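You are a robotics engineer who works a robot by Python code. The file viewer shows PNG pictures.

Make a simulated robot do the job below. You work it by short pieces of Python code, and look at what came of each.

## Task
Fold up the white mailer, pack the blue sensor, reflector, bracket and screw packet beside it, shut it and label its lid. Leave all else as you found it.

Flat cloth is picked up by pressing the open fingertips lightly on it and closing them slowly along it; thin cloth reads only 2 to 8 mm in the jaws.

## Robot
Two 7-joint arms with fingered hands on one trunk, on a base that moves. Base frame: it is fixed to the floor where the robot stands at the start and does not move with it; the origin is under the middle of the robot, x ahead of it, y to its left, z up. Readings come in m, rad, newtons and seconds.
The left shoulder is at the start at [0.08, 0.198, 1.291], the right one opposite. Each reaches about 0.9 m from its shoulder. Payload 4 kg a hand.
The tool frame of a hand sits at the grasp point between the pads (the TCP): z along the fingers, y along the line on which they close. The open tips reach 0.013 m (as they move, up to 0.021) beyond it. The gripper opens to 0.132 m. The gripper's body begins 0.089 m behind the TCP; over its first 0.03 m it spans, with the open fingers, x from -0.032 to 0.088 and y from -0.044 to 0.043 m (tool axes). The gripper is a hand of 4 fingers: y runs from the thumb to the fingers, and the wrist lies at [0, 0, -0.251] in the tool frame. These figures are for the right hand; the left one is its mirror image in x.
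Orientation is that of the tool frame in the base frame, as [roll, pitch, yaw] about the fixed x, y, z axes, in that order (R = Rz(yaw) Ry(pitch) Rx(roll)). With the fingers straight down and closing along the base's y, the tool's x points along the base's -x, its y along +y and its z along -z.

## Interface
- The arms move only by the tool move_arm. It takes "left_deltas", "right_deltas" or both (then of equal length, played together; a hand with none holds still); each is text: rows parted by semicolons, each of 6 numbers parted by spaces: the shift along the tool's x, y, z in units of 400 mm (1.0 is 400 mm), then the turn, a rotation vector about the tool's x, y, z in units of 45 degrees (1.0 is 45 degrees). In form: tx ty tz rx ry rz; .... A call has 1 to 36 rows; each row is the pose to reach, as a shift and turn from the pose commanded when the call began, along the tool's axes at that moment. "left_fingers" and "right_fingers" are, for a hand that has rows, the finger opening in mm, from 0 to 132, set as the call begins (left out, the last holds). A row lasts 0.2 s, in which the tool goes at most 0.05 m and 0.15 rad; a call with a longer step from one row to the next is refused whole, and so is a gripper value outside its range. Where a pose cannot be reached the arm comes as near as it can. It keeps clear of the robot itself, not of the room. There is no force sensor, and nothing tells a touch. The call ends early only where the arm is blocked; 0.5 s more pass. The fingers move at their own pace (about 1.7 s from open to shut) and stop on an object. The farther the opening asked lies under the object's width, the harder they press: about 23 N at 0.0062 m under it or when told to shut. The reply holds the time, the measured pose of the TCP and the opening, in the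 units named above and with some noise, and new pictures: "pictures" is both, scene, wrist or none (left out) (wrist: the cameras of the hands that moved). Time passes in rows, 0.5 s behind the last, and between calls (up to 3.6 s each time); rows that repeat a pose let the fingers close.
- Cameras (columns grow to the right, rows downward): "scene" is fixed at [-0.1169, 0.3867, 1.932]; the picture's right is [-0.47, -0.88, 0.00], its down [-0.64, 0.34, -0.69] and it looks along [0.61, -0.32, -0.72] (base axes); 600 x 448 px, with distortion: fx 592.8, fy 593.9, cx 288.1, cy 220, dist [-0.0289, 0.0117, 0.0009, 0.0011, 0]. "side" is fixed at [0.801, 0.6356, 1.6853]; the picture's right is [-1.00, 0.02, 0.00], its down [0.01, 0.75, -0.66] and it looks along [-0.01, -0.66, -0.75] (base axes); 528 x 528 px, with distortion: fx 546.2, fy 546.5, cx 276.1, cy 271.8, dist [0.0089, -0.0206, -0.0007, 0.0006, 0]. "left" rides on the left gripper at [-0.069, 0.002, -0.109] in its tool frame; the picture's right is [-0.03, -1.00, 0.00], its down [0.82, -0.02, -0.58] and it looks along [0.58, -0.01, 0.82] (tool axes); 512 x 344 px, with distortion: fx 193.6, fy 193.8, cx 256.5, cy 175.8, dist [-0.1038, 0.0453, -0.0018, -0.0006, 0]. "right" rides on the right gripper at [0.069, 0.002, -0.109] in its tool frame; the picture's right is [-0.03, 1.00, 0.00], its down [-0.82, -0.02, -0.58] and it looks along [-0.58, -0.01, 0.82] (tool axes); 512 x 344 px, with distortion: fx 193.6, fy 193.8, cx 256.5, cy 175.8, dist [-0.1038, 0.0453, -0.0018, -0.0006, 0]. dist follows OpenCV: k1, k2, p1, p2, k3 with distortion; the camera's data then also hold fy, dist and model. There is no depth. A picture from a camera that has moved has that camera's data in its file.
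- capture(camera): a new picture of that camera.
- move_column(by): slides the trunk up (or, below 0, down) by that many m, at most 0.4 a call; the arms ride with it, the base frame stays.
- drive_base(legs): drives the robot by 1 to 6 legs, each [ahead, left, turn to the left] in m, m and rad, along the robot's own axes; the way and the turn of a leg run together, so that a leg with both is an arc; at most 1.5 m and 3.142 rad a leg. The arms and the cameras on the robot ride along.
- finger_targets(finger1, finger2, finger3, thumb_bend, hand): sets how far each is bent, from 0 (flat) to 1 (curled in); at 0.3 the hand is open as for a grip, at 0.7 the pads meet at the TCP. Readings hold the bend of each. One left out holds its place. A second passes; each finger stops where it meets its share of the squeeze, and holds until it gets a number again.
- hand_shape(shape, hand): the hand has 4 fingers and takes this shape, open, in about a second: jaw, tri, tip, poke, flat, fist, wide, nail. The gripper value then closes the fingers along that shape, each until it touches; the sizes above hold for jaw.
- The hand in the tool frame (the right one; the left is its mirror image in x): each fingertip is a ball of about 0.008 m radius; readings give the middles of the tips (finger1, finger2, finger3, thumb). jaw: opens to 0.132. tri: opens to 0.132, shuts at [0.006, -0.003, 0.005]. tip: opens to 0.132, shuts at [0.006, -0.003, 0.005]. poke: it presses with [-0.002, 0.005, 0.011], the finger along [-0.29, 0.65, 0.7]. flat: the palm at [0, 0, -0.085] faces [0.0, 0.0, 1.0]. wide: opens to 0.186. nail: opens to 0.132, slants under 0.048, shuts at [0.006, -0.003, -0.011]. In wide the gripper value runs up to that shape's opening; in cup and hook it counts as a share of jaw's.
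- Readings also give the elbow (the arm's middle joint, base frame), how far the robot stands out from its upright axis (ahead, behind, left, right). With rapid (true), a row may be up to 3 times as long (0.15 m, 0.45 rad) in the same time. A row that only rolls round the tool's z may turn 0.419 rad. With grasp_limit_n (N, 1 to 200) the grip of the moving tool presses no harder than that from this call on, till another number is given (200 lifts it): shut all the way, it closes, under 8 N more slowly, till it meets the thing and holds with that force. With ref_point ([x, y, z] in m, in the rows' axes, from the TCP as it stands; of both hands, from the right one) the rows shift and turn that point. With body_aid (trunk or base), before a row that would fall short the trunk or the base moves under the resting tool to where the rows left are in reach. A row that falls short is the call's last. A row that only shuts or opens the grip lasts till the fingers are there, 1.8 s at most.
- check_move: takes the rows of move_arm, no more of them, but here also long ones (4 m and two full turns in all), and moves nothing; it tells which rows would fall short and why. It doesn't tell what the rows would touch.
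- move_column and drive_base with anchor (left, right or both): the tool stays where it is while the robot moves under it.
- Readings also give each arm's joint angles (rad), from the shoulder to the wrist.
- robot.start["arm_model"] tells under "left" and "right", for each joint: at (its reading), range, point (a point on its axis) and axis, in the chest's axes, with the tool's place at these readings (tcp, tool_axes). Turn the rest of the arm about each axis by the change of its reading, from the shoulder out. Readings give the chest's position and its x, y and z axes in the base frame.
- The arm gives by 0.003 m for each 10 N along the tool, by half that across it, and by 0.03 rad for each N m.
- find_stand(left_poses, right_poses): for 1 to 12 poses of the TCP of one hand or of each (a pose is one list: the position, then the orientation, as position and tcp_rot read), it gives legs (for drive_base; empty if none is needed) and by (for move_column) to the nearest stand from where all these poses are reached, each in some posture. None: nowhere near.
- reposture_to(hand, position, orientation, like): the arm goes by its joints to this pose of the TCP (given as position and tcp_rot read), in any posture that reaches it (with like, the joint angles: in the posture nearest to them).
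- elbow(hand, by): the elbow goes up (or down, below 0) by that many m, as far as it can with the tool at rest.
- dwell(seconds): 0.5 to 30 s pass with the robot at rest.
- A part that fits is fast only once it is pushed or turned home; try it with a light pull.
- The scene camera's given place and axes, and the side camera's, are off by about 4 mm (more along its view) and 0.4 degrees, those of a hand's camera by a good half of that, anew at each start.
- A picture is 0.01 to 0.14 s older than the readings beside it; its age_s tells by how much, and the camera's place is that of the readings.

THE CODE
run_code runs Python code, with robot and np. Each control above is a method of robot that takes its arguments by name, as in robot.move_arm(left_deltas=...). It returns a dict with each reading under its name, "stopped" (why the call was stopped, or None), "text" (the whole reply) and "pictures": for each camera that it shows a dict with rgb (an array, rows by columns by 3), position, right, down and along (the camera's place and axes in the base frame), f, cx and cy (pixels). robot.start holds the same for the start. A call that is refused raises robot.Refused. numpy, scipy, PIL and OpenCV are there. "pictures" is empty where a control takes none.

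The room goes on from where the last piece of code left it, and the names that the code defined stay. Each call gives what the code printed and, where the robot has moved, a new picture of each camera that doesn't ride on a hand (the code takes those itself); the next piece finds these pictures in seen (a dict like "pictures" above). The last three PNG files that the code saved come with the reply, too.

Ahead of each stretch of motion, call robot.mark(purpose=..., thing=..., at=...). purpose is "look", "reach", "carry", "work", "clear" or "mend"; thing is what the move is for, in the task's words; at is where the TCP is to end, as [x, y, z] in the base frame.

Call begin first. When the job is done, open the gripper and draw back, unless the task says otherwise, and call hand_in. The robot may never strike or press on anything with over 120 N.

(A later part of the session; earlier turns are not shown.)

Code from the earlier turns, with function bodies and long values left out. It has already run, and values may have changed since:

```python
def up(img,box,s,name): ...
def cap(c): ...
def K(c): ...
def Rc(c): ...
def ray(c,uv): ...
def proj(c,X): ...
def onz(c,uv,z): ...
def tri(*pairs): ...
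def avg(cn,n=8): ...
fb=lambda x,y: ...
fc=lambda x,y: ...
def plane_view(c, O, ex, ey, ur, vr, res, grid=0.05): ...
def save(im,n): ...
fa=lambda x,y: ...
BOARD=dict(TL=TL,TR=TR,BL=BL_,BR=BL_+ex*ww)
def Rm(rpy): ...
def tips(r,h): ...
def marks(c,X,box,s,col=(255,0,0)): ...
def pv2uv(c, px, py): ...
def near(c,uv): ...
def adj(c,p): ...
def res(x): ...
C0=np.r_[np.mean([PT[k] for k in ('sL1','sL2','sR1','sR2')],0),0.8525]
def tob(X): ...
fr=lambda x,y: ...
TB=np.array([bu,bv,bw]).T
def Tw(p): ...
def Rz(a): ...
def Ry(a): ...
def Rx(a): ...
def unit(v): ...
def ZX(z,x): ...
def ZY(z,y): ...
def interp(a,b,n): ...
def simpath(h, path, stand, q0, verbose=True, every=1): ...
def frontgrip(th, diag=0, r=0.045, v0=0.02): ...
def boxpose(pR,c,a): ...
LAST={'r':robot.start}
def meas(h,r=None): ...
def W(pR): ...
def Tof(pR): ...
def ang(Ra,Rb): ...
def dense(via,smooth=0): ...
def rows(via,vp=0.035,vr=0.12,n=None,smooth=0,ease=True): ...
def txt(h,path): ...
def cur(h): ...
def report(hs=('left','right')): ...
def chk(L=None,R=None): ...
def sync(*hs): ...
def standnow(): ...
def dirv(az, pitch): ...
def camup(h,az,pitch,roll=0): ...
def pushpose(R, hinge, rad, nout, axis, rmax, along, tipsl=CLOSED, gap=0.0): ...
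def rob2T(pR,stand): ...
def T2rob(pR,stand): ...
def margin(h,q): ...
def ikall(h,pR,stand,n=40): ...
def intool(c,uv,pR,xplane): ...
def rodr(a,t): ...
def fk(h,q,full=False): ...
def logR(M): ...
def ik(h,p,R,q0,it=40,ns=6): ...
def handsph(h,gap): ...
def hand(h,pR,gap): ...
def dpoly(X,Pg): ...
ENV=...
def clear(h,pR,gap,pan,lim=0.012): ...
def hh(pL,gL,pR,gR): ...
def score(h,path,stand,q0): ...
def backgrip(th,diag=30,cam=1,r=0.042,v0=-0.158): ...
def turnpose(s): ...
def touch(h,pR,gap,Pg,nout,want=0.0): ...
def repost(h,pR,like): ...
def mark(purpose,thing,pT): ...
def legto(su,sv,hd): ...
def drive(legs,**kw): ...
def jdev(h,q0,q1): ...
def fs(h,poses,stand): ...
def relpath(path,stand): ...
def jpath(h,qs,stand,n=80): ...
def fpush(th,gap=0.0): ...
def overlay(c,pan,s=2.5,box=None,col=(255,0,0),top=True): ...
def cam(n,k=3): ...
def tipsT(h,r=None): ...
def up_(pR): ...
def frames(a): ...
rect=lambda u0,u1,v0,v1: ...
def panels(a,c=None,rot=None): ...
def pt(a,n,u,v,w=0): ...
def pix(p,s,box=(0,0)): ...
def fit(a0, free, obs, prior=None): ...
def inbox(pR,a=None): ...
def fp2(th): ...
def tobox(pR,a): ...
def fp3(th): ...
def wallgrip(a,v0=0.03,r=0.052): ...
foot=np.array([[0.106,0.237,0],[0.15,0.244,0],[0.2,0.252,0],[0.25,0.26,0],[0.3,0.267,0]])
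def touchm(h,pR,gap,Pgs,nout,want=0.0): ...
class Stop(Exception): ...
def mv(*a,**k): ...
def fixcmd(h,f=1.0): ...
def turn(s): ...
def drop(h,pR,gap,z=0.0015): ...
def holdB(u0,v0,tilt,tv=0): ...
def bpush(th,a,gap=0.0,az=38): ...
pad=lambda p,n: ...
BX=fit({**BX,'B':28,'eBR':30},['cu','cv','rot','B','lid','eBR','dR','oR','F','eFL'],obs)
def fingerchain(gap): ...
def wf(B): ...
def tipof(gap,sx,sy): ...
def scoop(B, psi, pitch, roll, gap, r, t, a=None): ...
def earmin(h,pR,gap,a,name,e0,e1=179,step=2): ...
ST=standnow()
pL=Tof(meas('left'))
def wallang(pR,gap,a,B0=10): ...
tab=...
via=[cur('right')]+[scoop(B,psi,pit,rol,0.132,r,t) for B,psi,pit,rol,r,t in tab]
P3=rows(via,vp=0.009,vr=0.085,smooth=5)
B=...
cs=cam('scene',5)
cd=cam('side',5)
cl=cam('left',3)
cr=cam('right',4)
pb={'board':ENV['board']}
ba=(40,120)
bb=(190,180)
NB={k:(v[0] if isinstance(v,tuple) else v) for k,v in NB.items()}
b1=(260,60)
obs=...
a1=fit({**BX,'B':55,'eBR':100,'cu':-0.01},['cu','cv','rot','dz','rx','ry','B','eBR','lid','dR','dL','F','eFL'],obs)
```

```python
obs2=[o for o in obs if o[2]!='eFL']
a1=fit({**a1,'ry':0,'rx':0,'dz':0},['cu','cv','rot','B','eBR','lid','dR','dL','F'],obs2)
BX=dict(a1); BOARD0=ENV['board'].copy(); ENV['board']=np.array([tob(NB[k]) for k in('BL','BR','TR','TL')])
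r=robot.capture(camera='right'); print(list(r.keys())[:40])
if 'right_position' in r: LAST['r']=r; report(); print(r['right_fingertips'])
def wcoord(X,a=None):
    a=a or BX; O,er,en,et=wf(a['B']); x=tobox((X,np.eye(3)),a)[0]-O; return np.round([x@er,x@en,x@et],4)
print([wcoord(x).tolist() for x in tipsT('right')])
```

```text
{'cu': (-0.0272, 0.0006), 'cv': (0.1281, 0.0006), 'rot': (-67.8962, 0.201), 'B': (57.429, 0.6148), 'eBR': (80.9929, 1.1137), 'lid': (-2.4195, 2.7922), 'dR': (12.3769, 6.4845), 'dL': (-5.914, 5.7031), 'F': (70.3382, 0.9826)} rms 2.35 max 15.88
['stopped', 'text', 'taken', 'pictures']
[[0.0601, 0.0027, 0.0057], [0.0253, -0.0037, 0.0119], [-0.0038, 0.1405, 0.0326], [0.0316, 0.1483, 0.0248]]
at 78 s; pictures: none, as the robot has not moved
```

```python
def resid(a,obs):
    out=[]
    for o in obs:
        o_,d=ray(o[0],o[1]); o_=TB.T@(o_-C0); d=TB.T@d; X=pt(a,o[2],*o[3])
        if len(o)==4: e=np.linalg.norm(np.cross(d,X-o_))
        else: e=abs(unit(np.cross(d,pt(a,o[2],*o[4])-X))@(X-o_))
        out.append((o[2],o[3],round(e*1000,1)))
    return out
print(resid(a1,obs2)); print(r['text'][:300])
obs3=[o for o,e in zip(obs2,resid(a1,obs2)) if e[2]<15]
a1=fit(a1,['cu','cv','rot','B','eBR','lid','dR','dL','F'],obs3); BX=dict(a1); print(resid(a1,obs3))
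print([wcoord(x).tolist() for x in tipsT('right')], LAST['r']['right_fingertips'])
pc=cur('right'); print('cmd tip',wcoord(pc[0]+pc[1]@tipof(0.132,1,1)))
```

```text
[('lid', (0.304, 0.108), np.float64(1.7)), ('lid', (0.304, -0.108), np.float64(3.5)), ('dR', (0.274, -0.178), np.float64(0.0)), ('dL', (0.274, 0.178), np.float64(1.1)), ('iL', (0.071, 0.282), np.float64(3.1)), ('eBL', (0.0805, 0.189), np.float64(1.1)), ('base', (0.0405, 0.112), np.float64(1.8)), ('eBR', (0.154, -0.115), np.float64(0.7)), ('eBR', (0.138, -0.189), np.float64(41.6)), ('base', (0.0405, -0.112), np.float64(1.4)), ('base', (-0.0405, -0.112), np.float64(1.3)), ('base', (0.0405, 0.112), np.float64(1.8)), ('eBR', (0.154, -0.115), np.float64(1.5)), ('eBR', (0.151, -0.166), np.float64(6.5)), ('eBR', (0.138, -0.189), np.float64(3.5)), ('eBR', (0.0805, -0.189), np.float64(3.3)), ('lid', (0.156, -0.108), np.float64(2.4)), ('base', (0.0405, 0.112), np.float64(1.3)), ('iL', (0.071, 0.282), np.float64(1.6)), ('base', (-0.0405, -0.112), np.float64(2.2)), ('F', (-0.156, 0.1), np.float64(5.6)), ('F', (-0.156, 0.1), np.float64(1.9)), ('F', (-0.156, 0.1), np.float64(4.8))]
taken
{'cu': (-0.0266, 0.0006), 'cv': (0.1293, 0.0006), 'rot': (-67.9655, 0.2003), 'B': (53.9805, 0.633), 'eBR': (78.0112, 1.2081), 'lid': (1.2944, 2.8229), 'dR': (10.8884, 6.9874), 'dL': (-4.9959, 5.91), 'F': (70.8863, 0.9851)} rms 0.69 max 2.80
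[('lid', (0.304, 0.108), np.float64(1.4)), ('lid', (0.304, -0.108), np.float64(3.2)), ('dR', (0.274, -0.178), np.float64(0.1)), ('dL', (0.274, 0.178), np.float64(1.1)), ('iL', (0.071, 0.282), np.float64(4.1)), ('eBL', (0.0805, 0.189), np.float64(1.5)), ('base', (0.0405, 0.112), np.float64(0.7)), ('eBR', (0.154, -0.115), np.float64(1.0)), ('base', (0.0405, -0.112), np.float64(1.0)), ('base', (-0.0405, -0.112), np.float64(0.4)), ('base', (0.0405, 0.112), np.float64(1.2)), ('eBR', (0.154, -0.115), np.float64(1.6)), ('eBR', (0.151, -0.166), np.float64(2.3)), ('eBR', (0.138, -0.189), np.float64(1.0)), ('eBR', (0.0805, -0.189), np.float64(2.7)), ('lid', (0.156, -0.108), np.float64(1.6)), ('base', (0.0405, 0.112), np.float64(0.5)), ('iL', (0.071, 0.282), np.float64(2.4)), ('base', (-0.0405, -0.112), np.float64(1.2)), ('F', (-0.156, 0.1), np.float64(5.7)), ('F', (-0.156, 0.1), np.float64(2.0)), ('F', (-0.156, 0.1), np.float64(4.7))]
[[0.0605, 0.0055, 0.0066], [0.0261, -0.003, 0.0127], [-0.0116, 0.1392, 0.0336], [0.0233, 0.1491, 0.0259]] [[0.0184, 0.0758, 0.0046], [-0.0175, 0.0745, 0.0049], [-0.0182, -0.0741, 0.0044], [0.0189, -0.0738, 0.0057]]
cmd tip [0.0559 0.0104 0.0008]
at 78 s; pictures: none, as the robot has not moved
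```

```python
def wpose(B,r,n,t,psi,pitch,roll,gap=0.132,a=None):
    O,er,en,et=wf(B); R=camup('right',90+psi,pitch,roll)
    return inbox((O+er*r+en*n+et*t-R@tipof(gap,1,1),R),a)
tab=[(60,0.057,0.009,0.0032,11.5,6.5,19),(68,0.0575,0.009,0.0036,12,7,14),(77,0.058,0.009,0.0036,13,8,8),(85,0.058,0.009,0.0036,14,8,3)]
via=[cur('right')]+[wpose(*x) for x in tab]
P4=rows(via,vp=0.007,vr=0.07,smooth=3)
for pR in P4: print(np.round(pR[0],3),clear('right',pR,0.132,{k:v for k,v in panels({**BX,'B':85}).items() if k in('F','eFR','oR','base','iR')},0.02),hh(Tof(meas('left')),0.026,pR,0.132))
pl=cur('left'); PL=[(pl[0]+[0,0,-0.003],pl[1])]
mark('mend','back wall of the white mailer',P4[-1][0])
r=mv(R=P4,L=PL*len(P4))
cr=cam('right',3); cs=cam('scene',3); a={**BX,'B':85}
save(overlay(cr,panels(a),2.5),'c.png'); save(overlay(cs,{**panels(a),'b':ENV['board']},4,(200,60,540,340)),'b.png')
print([wcoord(x,a).tolist() for x in tipsT('right')])
```

```text
[-0.144  0.054  0.062] ['base/tip 14', 'oR/tip 13', 'table/tip 14', 'tfront/tip 14'] fing-tip 65
[-0.147  0.058  0.059] ['base/tip 14', 'oR/tip 13', 'table/tip 16', 'tfront/tip 16'] fing-tip 70
[-0.15   0.062  0.057] ['base/tip 15', 'oR/tip 14', 'table/tip 17', 'tfront/tip 17'] fing-tip 75
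[-0.153  0.066  0.053] ['base/tip 15', 'oR/tip 14', 'table/tip 17', 'tfront/tip 17'] fing-tip 78
[-0.156  0.07   0.049] ['base/tip 15', 'eFR/tip 16', 'oR/tip 14', 'table/tip 18', 'tfront/tip 18'] fing-tip 74
[-0.158  0.072  0.047] ['base/tip 15', 'eFR/tip 13', 'oR/tip 14', 'table/tip 18', 'tfront/tip 18'] fing-tip 71
[-0.159  0.073  0.045] ['base/tip 15', 'eFR/tip 11', 'oR/tip 14', 'table/tip 18', 'tfront/tip 18'] fing-tip 70
TEXT ["left joints allow a turn about the tool's z of: [0.873, -5.236]", "right joints allow a turn about the tool's z of: [3.316, -3.491]"]
rows 7 clock 79.8
left T [-0.0702  0.1244  0.021 ] err mm [1.1 1.7 8.8] deg [ 0.4 -0.4 -0.1] open 0.0267 q [0.297, -0.347, 1.169, 1.063, 2.787, 2.257, -2.145]
right T [-0.1598  0.0682  0.0469] err mm [-1.2 -4.8  1.6] deg [ 0.2 -0.3 -0.9] open 0.1316 q [-0.524, -0.525, 0.454, 1.634, 1.419, -0.532, 0.442]
[[0.06, 0.0058, 0.0065], [0.025, 0.0019, 0.0127], [0.0194, 0.1467, 0.0459], [0.0558, 0.1491, 0.0394]]
at 80 s; pictures: scene, side, c.png, b.png
```

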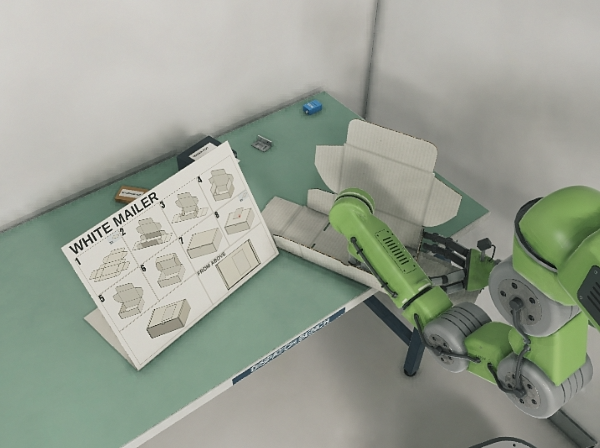

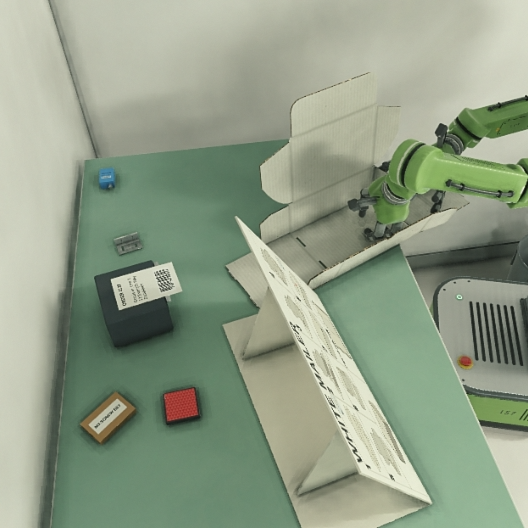

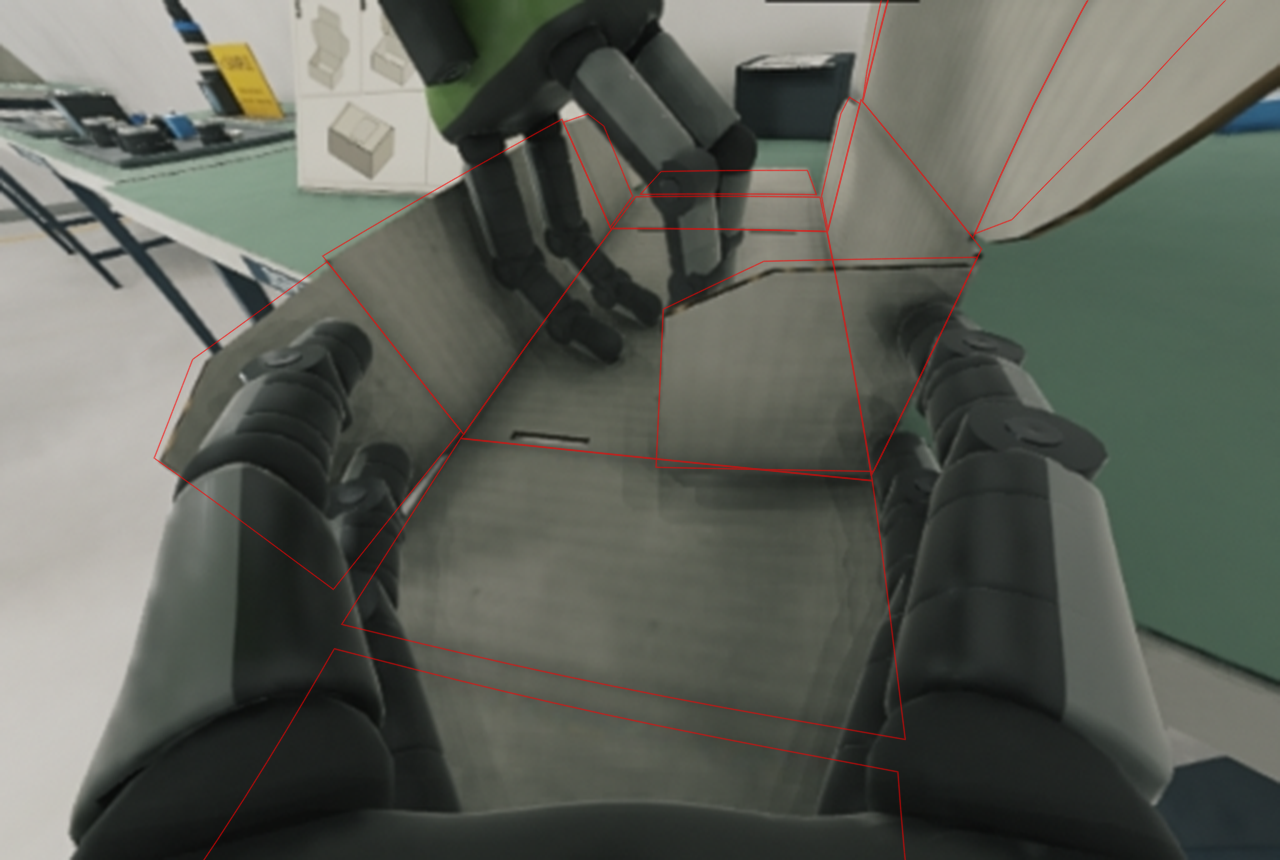

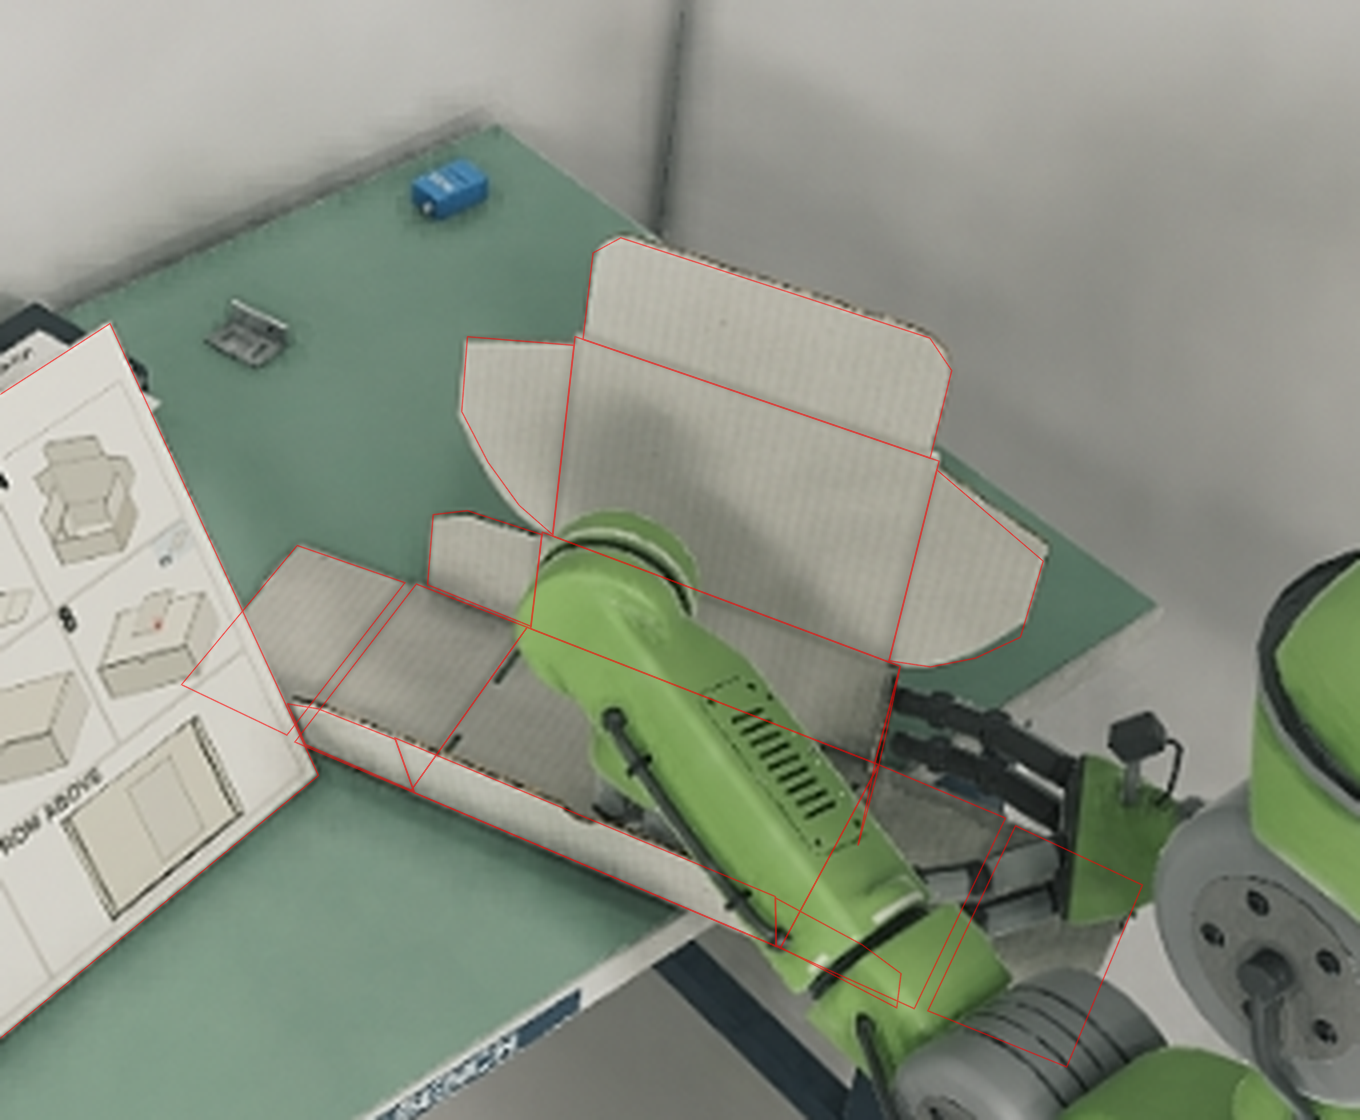

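```python
tab=[(76,0.058,0.008,0.005,14,8,10),(64,0.058,0.007,0.006,14,6,22),(52,0.059,0.005,0.009,15,5,35),(42,0.061,-0.003,0.016,15,4,48),(37,0.063,-0.012,0.022,15,3,56)]
via=[cur('right')]+[wpose(*x) for x in tab]
P5=rows(via,vp=0.012,vr=0.11,smooth=4)
for pR in P5: print(np.round(pR[0],3),clear('right',pR,0.132,{k:v for k,v in panels({**BX,'B':36,'eBR':40}).items()},0.012),hh(Tof(meas('left')),0.026,pR,0.132))
mark('mend','back wall of the white mailer',P5[-1][0])
r=mv(R=P5)
cr=cam('right',4); cs=cam('scene',3); a={**BX,'B':36,'eBR':40}
save(overlay(cr,panels(a),2.5),'c.png'); save(overlay(cs,{**panels(a),'b':ENV['board']},4,(200,60,540,340)),'b.png')
```

```text
[-0.157  0.07   0.049] ['eBR/dist -8'] fing-tip 74
[-0.155  0.063  0.056] ['B/tip 11', 'eBR/fing -10'] fing-tip 81
[-0.152  0.058  0.062] ['B/tip 10', 'eBR/fing -11'] palm-tip 75
[-0.15   0.052  0.067] ['B/tip 9', 'eBR/fing -10'] palm-tip 71
[-0.147  0.044  0.072] ['B/tip 9', 'eBR/dist -9'] palm-tip 71
[-0.145  0.036  0.077] ['B/tip 10', 'eBR/dist -9'] palm-tip 74
[-0.143  0.027  0.079] ['B/tip 9', 'eBR/dist -7'] fing-tip 78
[-0.141  0.017  0.081] ['B/tip 7', 'eBR/tip -4', 'table/tip 10', 'tfront/tip 10'] fing-tip 81
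[-0.14   0.006  0.081] ['B/tip 10', 'eBR/tip 5', 'table/tip 7', 'tfront/tip 7'] fing-tip 86
[-0.139 -0.     0.08 ] ['eBR/tip 11', 'table/tip 6', 'tfront/tip 6'] fing-tip 90
[-0.139 -0.004  0.08 ] ['table/tip 5', 'tfront/tip 5'] fing-tip 92
TEXT ["right joints allow a turn about the tool's z of: [2.094, -4.363]"]
rows 11 clock 83.1
right T [-0.138  -0.006   0.0792] err mm [ 0.7 -2.2 -0.6] deg [ 0.1 -0.2  0.2] open 0.1316 q [-0.197, -0.531, 0.609, 1.506, 1.738, -0.941, 1.292]
at 83 s; pictures: scene, side, c.png, b.png
```

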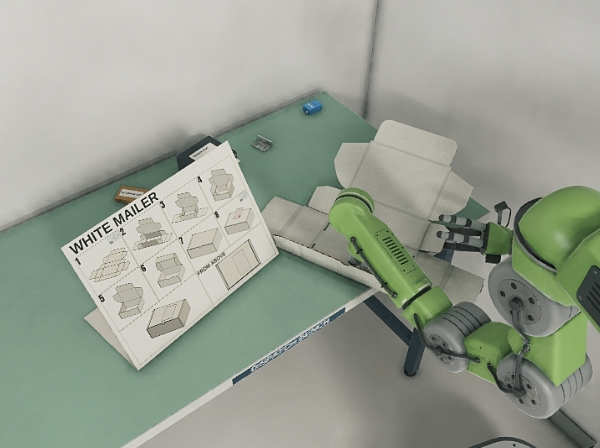

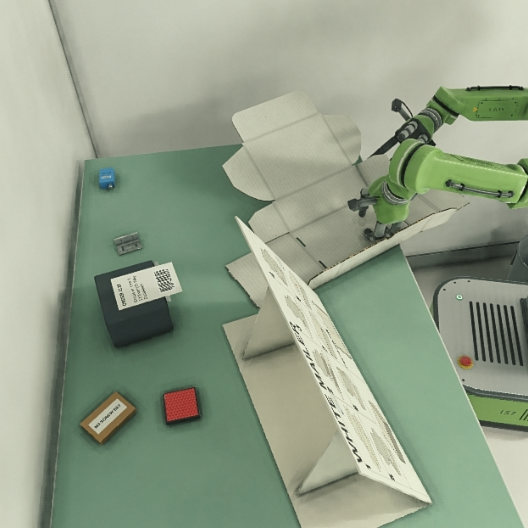

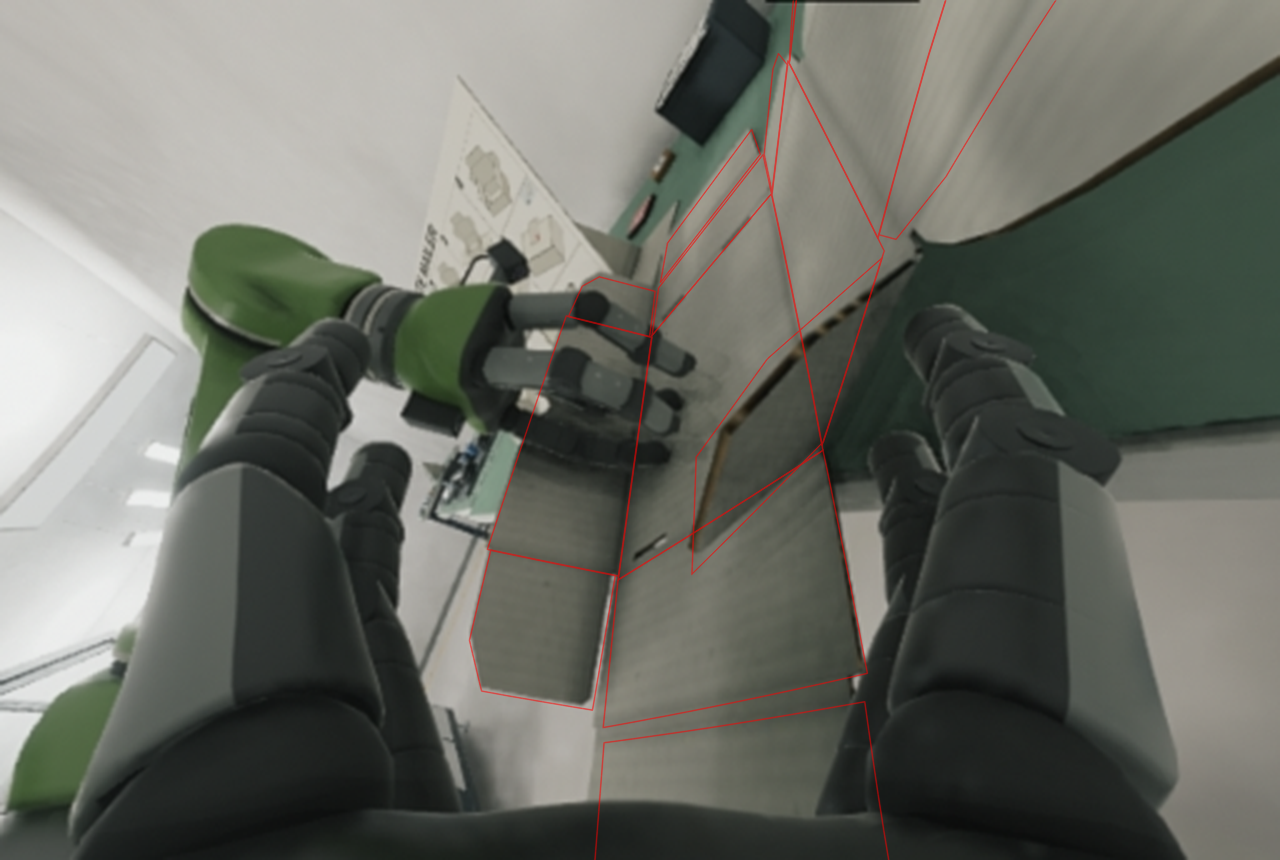

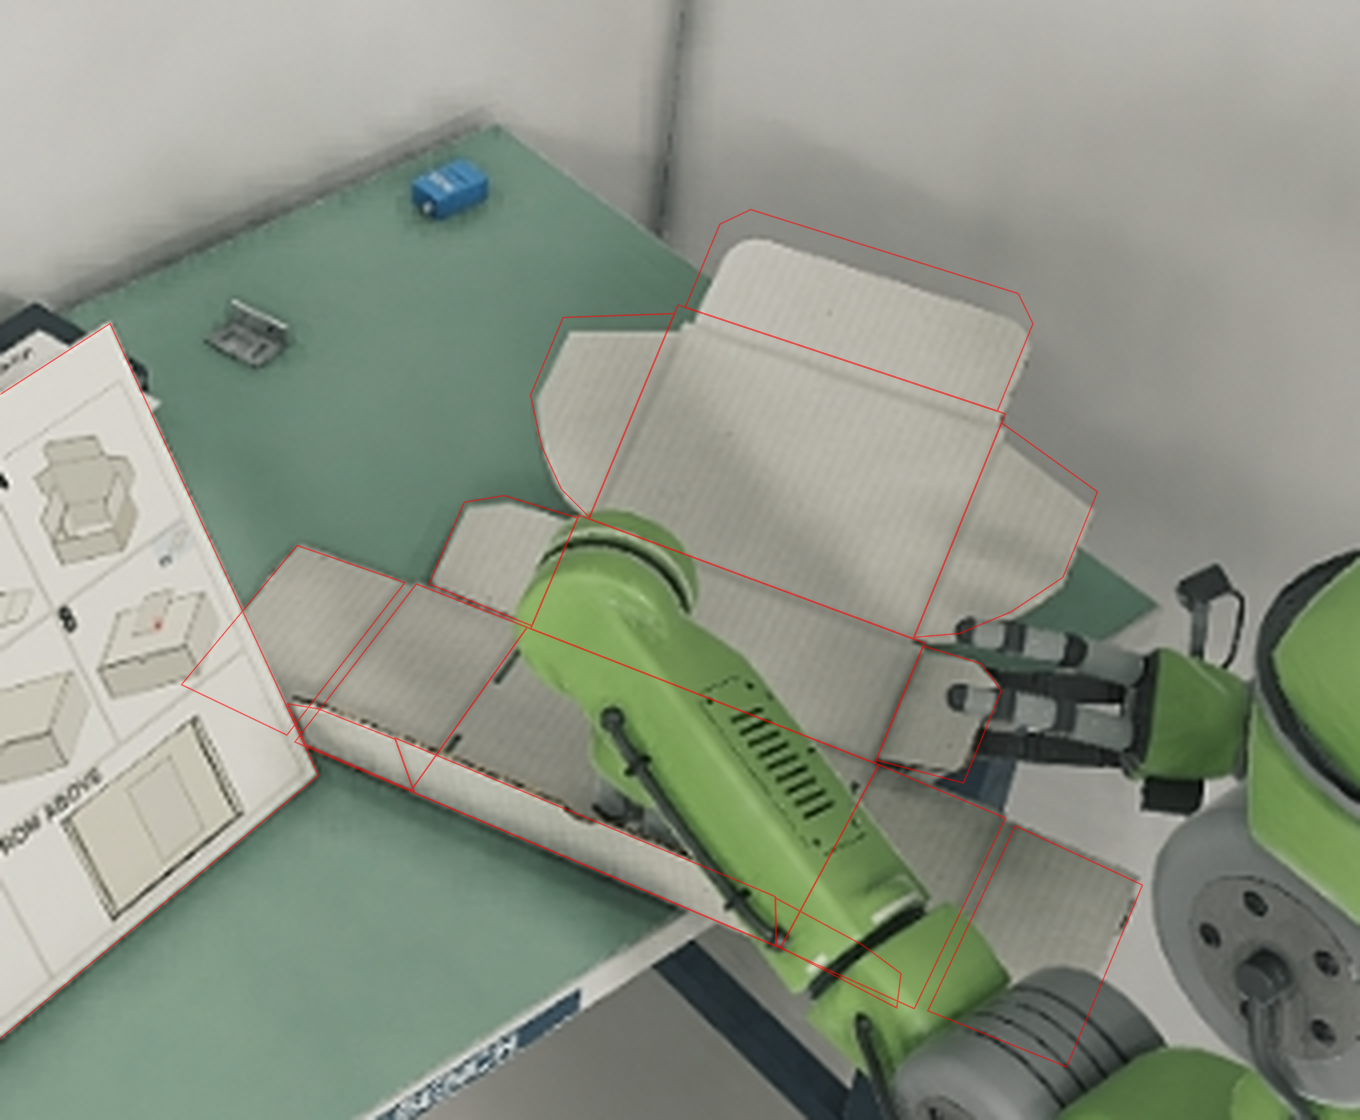

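```python
b1=(200,60)
obs=[(cr,pix((918,258),2.5),'eBR',(0.154,-0.115)),(cr,pix((806,342),2.5),'eBR',(0.151,-0.166)),(cr,pix((725,432),2.5),'eBR',(0.138,-0.189)),(cr,pix((691,548),2.5),'eBR',(0.0805,-0.189)),
(cr,pix((824,450),2.5),'base',(0.0775,-0.1175)),(cr,pix((913,233),2.5),'lid',(0.156,-0.108)),(cr,pix((650,547),2.5),'base',(-0.0405,-0.112)),(cr,pix((735,232),2.5),'base',(0.0405,0.112)),
(cr,pix((858,665),2.5),'oR',(0.0775,-0.197)),(cr,pix((586,704),2.5),'eFR',(-0.0805,-0.189)),(cr,pix((482,686),2.5),'eFR',(-0.138,-0.189)),
(cr,pix((1100,175),2.5),'dR',(0.168,-0.133),(0.19,-0.157)),
(cs,pix((682,323),4,b1),'lid',(0.304,0.108)),(cs,pix((1003,428),4,b1),'lid',(0.304,-0.108)),(cs,pix((1093,508),4,b1),'dR',(0.274,-0.178)),(cs,pix((570,332),4,b1),'dL',(0.274,0.178)),(cs,pix((298,545),4,b1),'iL',(0.071,0.282))]
a1=fit({**BX,'B':30,'eBR':42},['cu','cv','rot','dz','B','eBR','lid','dR','dL','F','eFR','oR'],obs); print(resid(a1,obs))
BX=dict(a1); print([wcoord(x).tolist() for x in tipsT('right')])
save(overlay(cr,panels(BX),2.5),'c.png')
for roll in (56,62,68):
  for psi in (10,15,20):
    for t in (-0.012,-0.02):
        pR=wpose(BX['B'],0.066,-0.0135,t,psi,3,roll); print(roll,psi,t,clear('right',pR,0.132,panels(BX),0.01))
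```

```text
{'cu': (-0.0252, 0.0008), 'cv': (0.1295, 0.0008), 'rot': (-68.0275, 0.2216), 'dz': (0.0007, 0.0008), 'B': (28.5368, 0.7349), 'eBR': (41.7355, 0.8451), 'lid': (0.1044, 2.0198), 'dR': (1.1882, 3.1322), 'dL': (-5.4296, 4.6768), 'F': (73.104, 2.9261), 'eFR': (-19.0575, 6.2951), 'oR': (-0.0753, 1.8741)} rms 0.45 max 1.46
[('eBR', (0.154, -0.115), np.float64(0.7)), ('eBR', (0.151, -0.166), np.float64(1.2)), ('eBR', (0.138, -0.189), np.float64(0.9)), ('eBR', (0.0805, -0.189), np.float64(2.3)), ('base', (0.0775, -0.1175), np.float64(1.8)), ('lid', (0.156, -0.108), np.float64(0.8)), ('base', (-0.0405, -0.112), np.float64(1.1)), ('base', (0.0405, 0.112), np.float64(2.6)), ('oR', (0.0775, -0.197), np.float64(0.1)), ('eFR', (-0.0805, -0.189), np.float64(0.2)), ('eFR', (-0.138, -0.189), np.float64(0.3)), ('dR', (0.168, -0.133), np.float64(0.0)), ('lid', (0.304, 0.108), np.float64(1.3)), ('lid', (0.304, -0.108), np.float64(0.9)), ('dR', (0.274, -0.178), np.float64(2.1)), ('dL', (0.274, 0.178), np.float64(0.7)), ('iL', (0.071, 0.282), np.float64(2.1))]
[[0.0656, -0.0033, 0.0229], [0.0315, -0.0086, 0.0318], [0.0178, 0.1385, 0.0485], [0.0532, 0.1424, 0.0381]]
56 10 -0.012 ['B/tip 5', 'lid/dist 9', 'eBR/dist 6', 'dR/dist 10', 'table/tip -6', 'tfront/fing -3']
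56 10 -0.02 ['B/fing 5', 'lid/dist 9', 'eBR/fing 5', 'dR/fing 8', 'table/tip -6', 'tfront/fing -0']
56 15 -0.012 ['B/tip 5', 'lid/dist 9', 'eBR/dist 6', 'dR/fing 10', 'table/tip -6', 'tfront/fing -3']
56 15 -0.02 ['B/tip 5', 'lid/dist 9', 'eBR/fing 5', 'dR/fing 7', 'table/tip -6', 'tfront/fing -1']
56 20 -0.012 ['B/tip 5', 'lid/dist 9', 'eBR/dist 7', 'dR/fing 9', 'table/tip -6', 'tfront/fing -3']
56 20 -0.02 ['B/tip 5', 'lid/dist 9', 'eBR/fing 6', 'dR/fing 6', 'table/tip -6', 'tfront/fing -0']
62 10 -0.012 ['B/tip 5', 'lid/dist 9', 'eBR/dist 5', 'dR/dist 10', 'table/tip -3', 'tfront/fing -0']
62 10 -0.02 ['B/fing 5', 'lid/dist 9', 'eBR/fing 5', 'dR/fing 8', 'table/tip -3', 'tfront/fing 3']
62 15 -0.012 ['B/tip 5', 'lid/dist 9', 'eBR/tip 5', 'dR/fing 9', 'table/tip -3', 'tfront/fing -0']
62 15 -0.02 ['B/tip 5', 'lid/dist 9', 'eBR/fing 5', 'dR/fing 6', 'table/tip -3', 'tfront/fing 3']
62 20 -0.012 ['B/tip 5', 'lid/dist 9', 'eBR/tip 6', 'dR/fing 8', 'table/tip -3', 'tfront/fing -0']
62 20 -0.02 ['B/tip 5', 'lid/dist 9', 'eBR/fing 6', 'dR/fing 5', 'table/tip -3', 'tfront/fing 3']
68 10 -0.012 ['B/tip 1', 'lid/dist 9', 'eBR/dist 2', 'dR/dist 10', 'table/tip 1', 'tfront/fing 3']
68 10 -0.02 ['B/tip 1', 'lid/dist 9', 'eBR/dist 2', 'dR/fing 7', 'table/tip 1', 'tfront/fing 6']
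68 15 -0.012 ['B/tip 1', 'lid/dist 9', 'eBR/tip 2', 'dR/fing 9', 'table/tip 1', 'tfront/fing 3']
68 15 -0.02 ['B/tip 1', 'lid/dist 9', 'eBR/dist 2', 'dR/fing 6', 'table/tip 1', 'tfront/fing 6']
68 20 -0.012 ['B/tip 2', 'lid/dist 9', 'eBR/tip 2', 'dR/fing 8', 'table/tip 1', 'tfront/fing 3']
68 20 -0.02 ['B/tip 2', 'lid/dist 9', 'eBR/dist 3', 'dR/fing 4', 'table/tip 1', 'tfront/fing 5']
at 83 s; pictures: c.png
```

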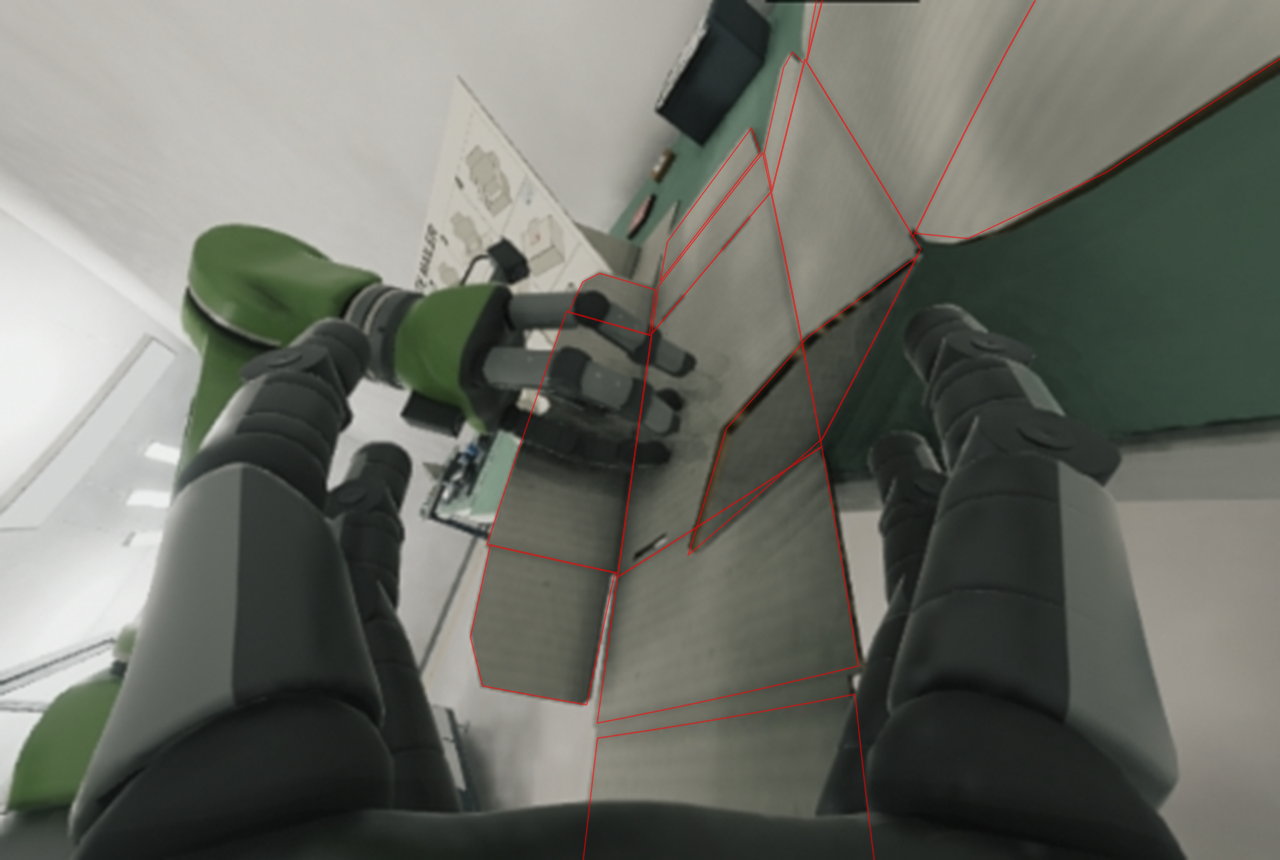

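```python
cn=-0.0093
tab=[(28.5,0.069,-0.0145,0.013,15,3,71),(28.5,0.069,-0.0145,-0.002,15,3,71),(31,0.068,cn,-0.013,15,3,62),(37,0.066,cn,-0.022,15,3,53),(50,0.062,cn,-0.026,16,4,38),(64,0.060,cn,-0.027,18,6,24),(76,0.058,cn,-0.028,23,8,12),(82,0.057,cn,-0.028,35,10,3),(84,0.056,cn,-0.029,53,10,0),(84,0.056,cn,-0.029,70,10,0)]
via=[cur('right')]+[wpose(*x) for x in tab]
P6a=rows(via[:5],vp=0.008,vr=0.07,smooth=1); P6b=rows(via[4:],vp=0.01,vr=0.09,smooth=5)
B=28.5
for i,pR in enumerate(P6a+P6b):
    B=wallang(pR,0.132,BX,B); a={**BX,'B':B}
    print(i,B,wcoord(pR[0]+pR[1]@tipof(0.132,1,1),a),wcoord(pR[0]+pR[1]@tipof(0.132,-1,1),a),clear('right',pR,0.132,panels(a),0.007))
print(len(P6a),len(P6b)); qR=np.array(LAST['r']['right_joint angles']); simpath('right',P6a+P6b,ST,qR,every=8)
print(robot.check_move(right_deltas=txt('right',[W(x) for x in (P6a+P6b)[::2]+[P6b[-1]]]))['text'][:200])
```

```text
0 28.5 [ 0.0646 -0.0043  0.0219] [ 0.0298 -0.0071  0.0308] ['table/tip 4', 'tfront/tip 4']
1 28.5 [ 0.066  -0.0077  0.0192] [ 0.0311 -0.0081  0.0283] ['table/tip 3', 'tfront/tip 3']
2 28.5 [ 0.0673 -0.0107  0.0166] [ 0.0325 -0.0088  0.0259] ['table/tip 2', 'tfront/tip 2']
3 28.5 [ 0.0685 -0.0135  0.014 ] [ 0.034  -0.0091  0.0234] ['table/tip 3', 'tfront/tip 3']
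4 28.5 [ 0.069  -0.0145  0.0079] [ 0.0347 -0.0092  0.0173] ['table/tip 3', 'tfront/dist 4']
5 28.5 [ 0.069  -0.0144  0.0002] [ 0.0346 -0.0091  0.0096] ['B/tip 4', 'eBR/tip 4', 'table/tip 3', 'tfront/dist 4']
6 28.5 [ 0.0688 -0.012  -0.0057] [ 0.0342 -0.0085  0.0036] ['B/tip 1', 'lid/tip 7', 'eBR/tip 1', 'table/tip 3', 'tfront/dist 5']
7 30.5 [ 0.0682 -0.0108 -0.0104] [ 0.0335 -0.0086 -0.0012] ['B/tip -0', 'lid/dist 6', 'eBR/tip 0', 'dR/fing 7', 'table/tip 4', 'tfront/fing 6']
8 32.0 [ 0.0676 -0.0093 -0.0147] [ 0.0328 -0.0085 -0.0057] ['B/tip -0', 'lid/dist 5', 'eBR/dist 1', 'dR/fing 5', 'table/tip 5']
9 34.0 [ 0.0668 -0.0087 -0.0186] [ 0.0319 -0.0092 -0.0098] ['B/tip 0', 'lid/dist 5', 'eBR/dist 2', 'dR/fing 5', 'table/tip 5']
10 35.5 [ 0.0663 -0.0086 -0.0209] [ 0.0314 -0.0095 -0.0122] ['B/tip -0', 'lid/dist 5', 'eBR/fing 2', 'dR/fing 4', 'table/tip 5']
11 36.5 [ 0.0661 -0.0087 -0.022 ] [ 0.0311 -0.0098 -0.0135] ['B/tip 0', 'lid/dist 5', 'eBR/fing 1', 'dR/fing 4', 'table/tip 5']
12 38.5 [ 0.0653 -0.0089 -0.0227] [ 0.0304 -0.0104 -0.0142] ['B/tip 0', 'lid/dist 6', 'eBR/fing 1', 'dR/fing 5', 'table/tip 5']
13 42.5 [ 0.0639 -0.0088 -0.0241] [ 0.029  -0.0111 -0.0158] ['B/tip 0', 'lid/fing 7', 'eBR/fing 1', 'dR/fing 6', 'table/tip 6']
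14 47.0 [ 0.0626 -0.0086 -0.0254] [ 0.0277 -0.0113 -0.0173] ['B/tip -0', 'lid/fing 7', 'eBR/fing 0', 'dR/fing 7']
15 52.0 [ 0.0616 -0.0088 -0.0262] [ 0.0266 -0.0117 -0.0182] ['B/tip 0', 'eBR/fing 1']
16 57.0 [ 0.0607 -0.009  -0.0266] [ 0.0258 -0.0121 -0.0186] ['B/tip 0', 'eBR/fing 2']
17 62.0 [ 0.0601 -0.0088 -0.027 ] [ 0.0252 -0.012  -0.0191] ['B/tip -0', 'eBR/fing 2']
18 66.5 [ 0.0595 -0.0087 -0.0274] [ 0.0245 -0.0123 -0.0196] ['B/tip -0', 'eBR/fing 3']
19 71.0 [ 0.0587 -0.0087 -0.0278] [ 0.0237 -0.0127 -0.0201] ['B/tip -0', 'eBR/fing 4']
20 75.5 [ 0.0581 -0.0092 -0.0281] [ 0.0231 -0.0133 -0.0207] ['B/tip 0', 'eBR/fing 6']
21 77.5 [ 0.0579 -0.0092 -0.0284] [ 0.023  -0.0145 -0.0212] ['B/tip 0']
22 79.5 [ 0.0576 -0.0092 -0.0283] [ 0.0228 -0.0155 -0.0216] ['B/tip 0']
23 81.5 [ 0.0571 -0.0093 -0.0283] [ 0.0223 -0.0164 -0.0221] ['B/tip 0']
24 82.0 [ 0.0569 -0.0093 -0.0289] [ 0.0222 -0.0171 -0.0233] ['B/tip 0']
25 82.5 [ 0.0566 -0.0093 -0.0293] [ 0.022  -0.0177 -0.0244] ['B/tip 0']
26 83.0 [ 0.0563 -0.009  -0.0293] [ 0.0217 -0.0178 -0.0251] ['B/tip -0']
27 83.5 [ 0.0561 -0.009  -0.0294] [ 0.0215 -0.0181 -0.0258] ['B/tip -0']
28 83.5 [ 0.0561 -0.0091 -0.0297] [ 0.0215 -0.0185 -0.0266] ['B/tip -0']
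29 83.5 [ 0.0561 -0.009  -0.0296] [ 0.0215 -0.0187 -0.027 ] ['B/tip -0']
30 83.5 [ 0.0561 -0.0089 -0.0293] [ 0.0215 -0.0187 -0.027 ] ['B/tip -0']
31 84.0 [ 0.056  -0.0093 -0.029 ] [ 0.0214 -0.0188 -0.0269] ['B/tip 0']
12 20
0 [-0.136 -0.006  0.08 ] e0.0000 [-0.2  -0.51  0.59  1.51  1.73 -0.94  1.34] elb [-0.64 -0.11  0.12] wr [-0.34 -0.16  0.09]
8 [-0.099  0.003  0.083] e0.0000 [-0.25 -0.36  0.51  1.47  1.67 -0.88  1.42] elb [-0.6  -0.12  0.12] wr [-0.3  -0.15  0.1 ]
16 [-0.111  0.042  0.068] e0.0000 [-0.35 -0.34  0.43  1.53  1.59 -0.81  0.92] elb [-0.61 -0.12  0.11] wr [-0.31 -0.12  0.09]
24 [-0.139  0.038  0.041] e0.0000 [-0.17 -0.16  0.41  1.33  1.83 -1.52  0.55] elb [-0.56 -0.12  0.11] wr [-0.26 -0.18  0.08]
31 [-0.144  0.001  0.038] e0.0000 [-0.08  0.37  0.3   0.72  2.2  -2.32  0.63] elb [-0.42 -0.17  0.17] wr [-0.14 -0.25  0.08]
every row is in reach
right fingertips at the last pose, as now bent (base frame): [[0.598, -0.324, 0.908], [0.6, -0.33, 0.872], [0.455, -0.362, 0.872], [0.454, -0.356, 0.908]]
at 83 s; pictures: scene, side
```

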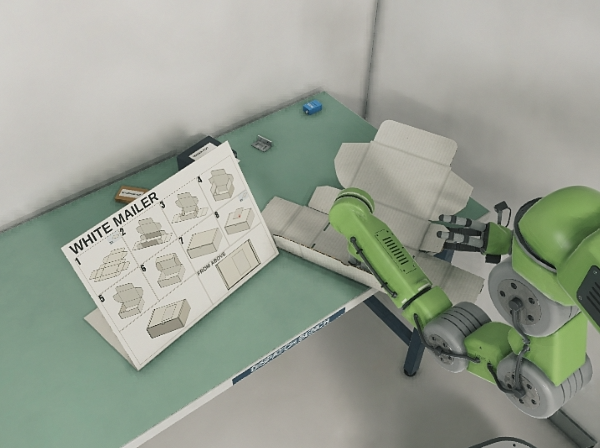

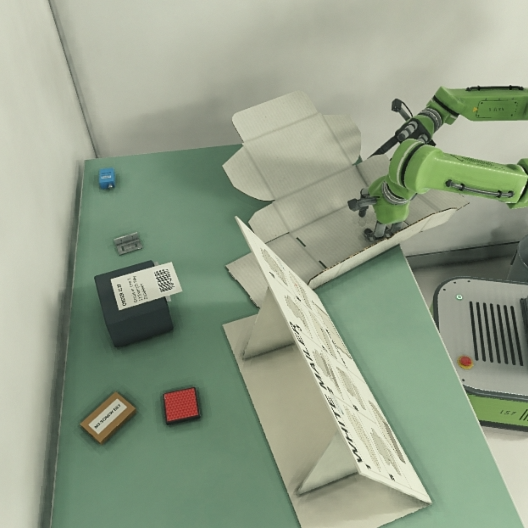

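```python
P6a=[(p+[0,0,0.0006],R) for p,R in P6a]
mark('reach','back wall of the white mailer',P6a[9][0])
r=mv(R=P6a[:10]); report(['left'])
a={**BX,'B':34}; print([wcoord(x,a).tolist() for x in tipsT('right')])
cr=cam('right',3); cs=cam('scene',3)
save(overlay(cr,panels(a),2.5),'c.png'); save(overlay(cs,{**panels(a),'b':ENV['board']},4,(200,60,540,340)),'b.png')
```

```text
TEXT ["right joints allow a turn about the tool's z of: [2.269, -4.363]"]
rows 10 clock 85.5
right T [-0.0979  0.009   0.0832] err mm [0.6 0.1 0.6] deg [-0.2 -0.1 -0.1] open 0.1318 q [-0.265, -0.412, 0.604, 1.408, 1.686, -0.857, 1.307]
left T [-0.0684  0.1242  0.0229] err mm [ 2.8  1.5 10.7] deg [ 0.3 -0.4  0.1] open 0.0262 q [0.297, -0.353, 1.169, 1.07, 2.789, 2.253, -2.138]
[[0.0678, -0.0079, -0.0186], [0.0335, -0.0088, -0.0105], [0.0343, 0.1389, 0.0052], [0.0699, 0.1394, -0.0051]]
at 86 s; pictures: scene, side, c.png, b.png
```

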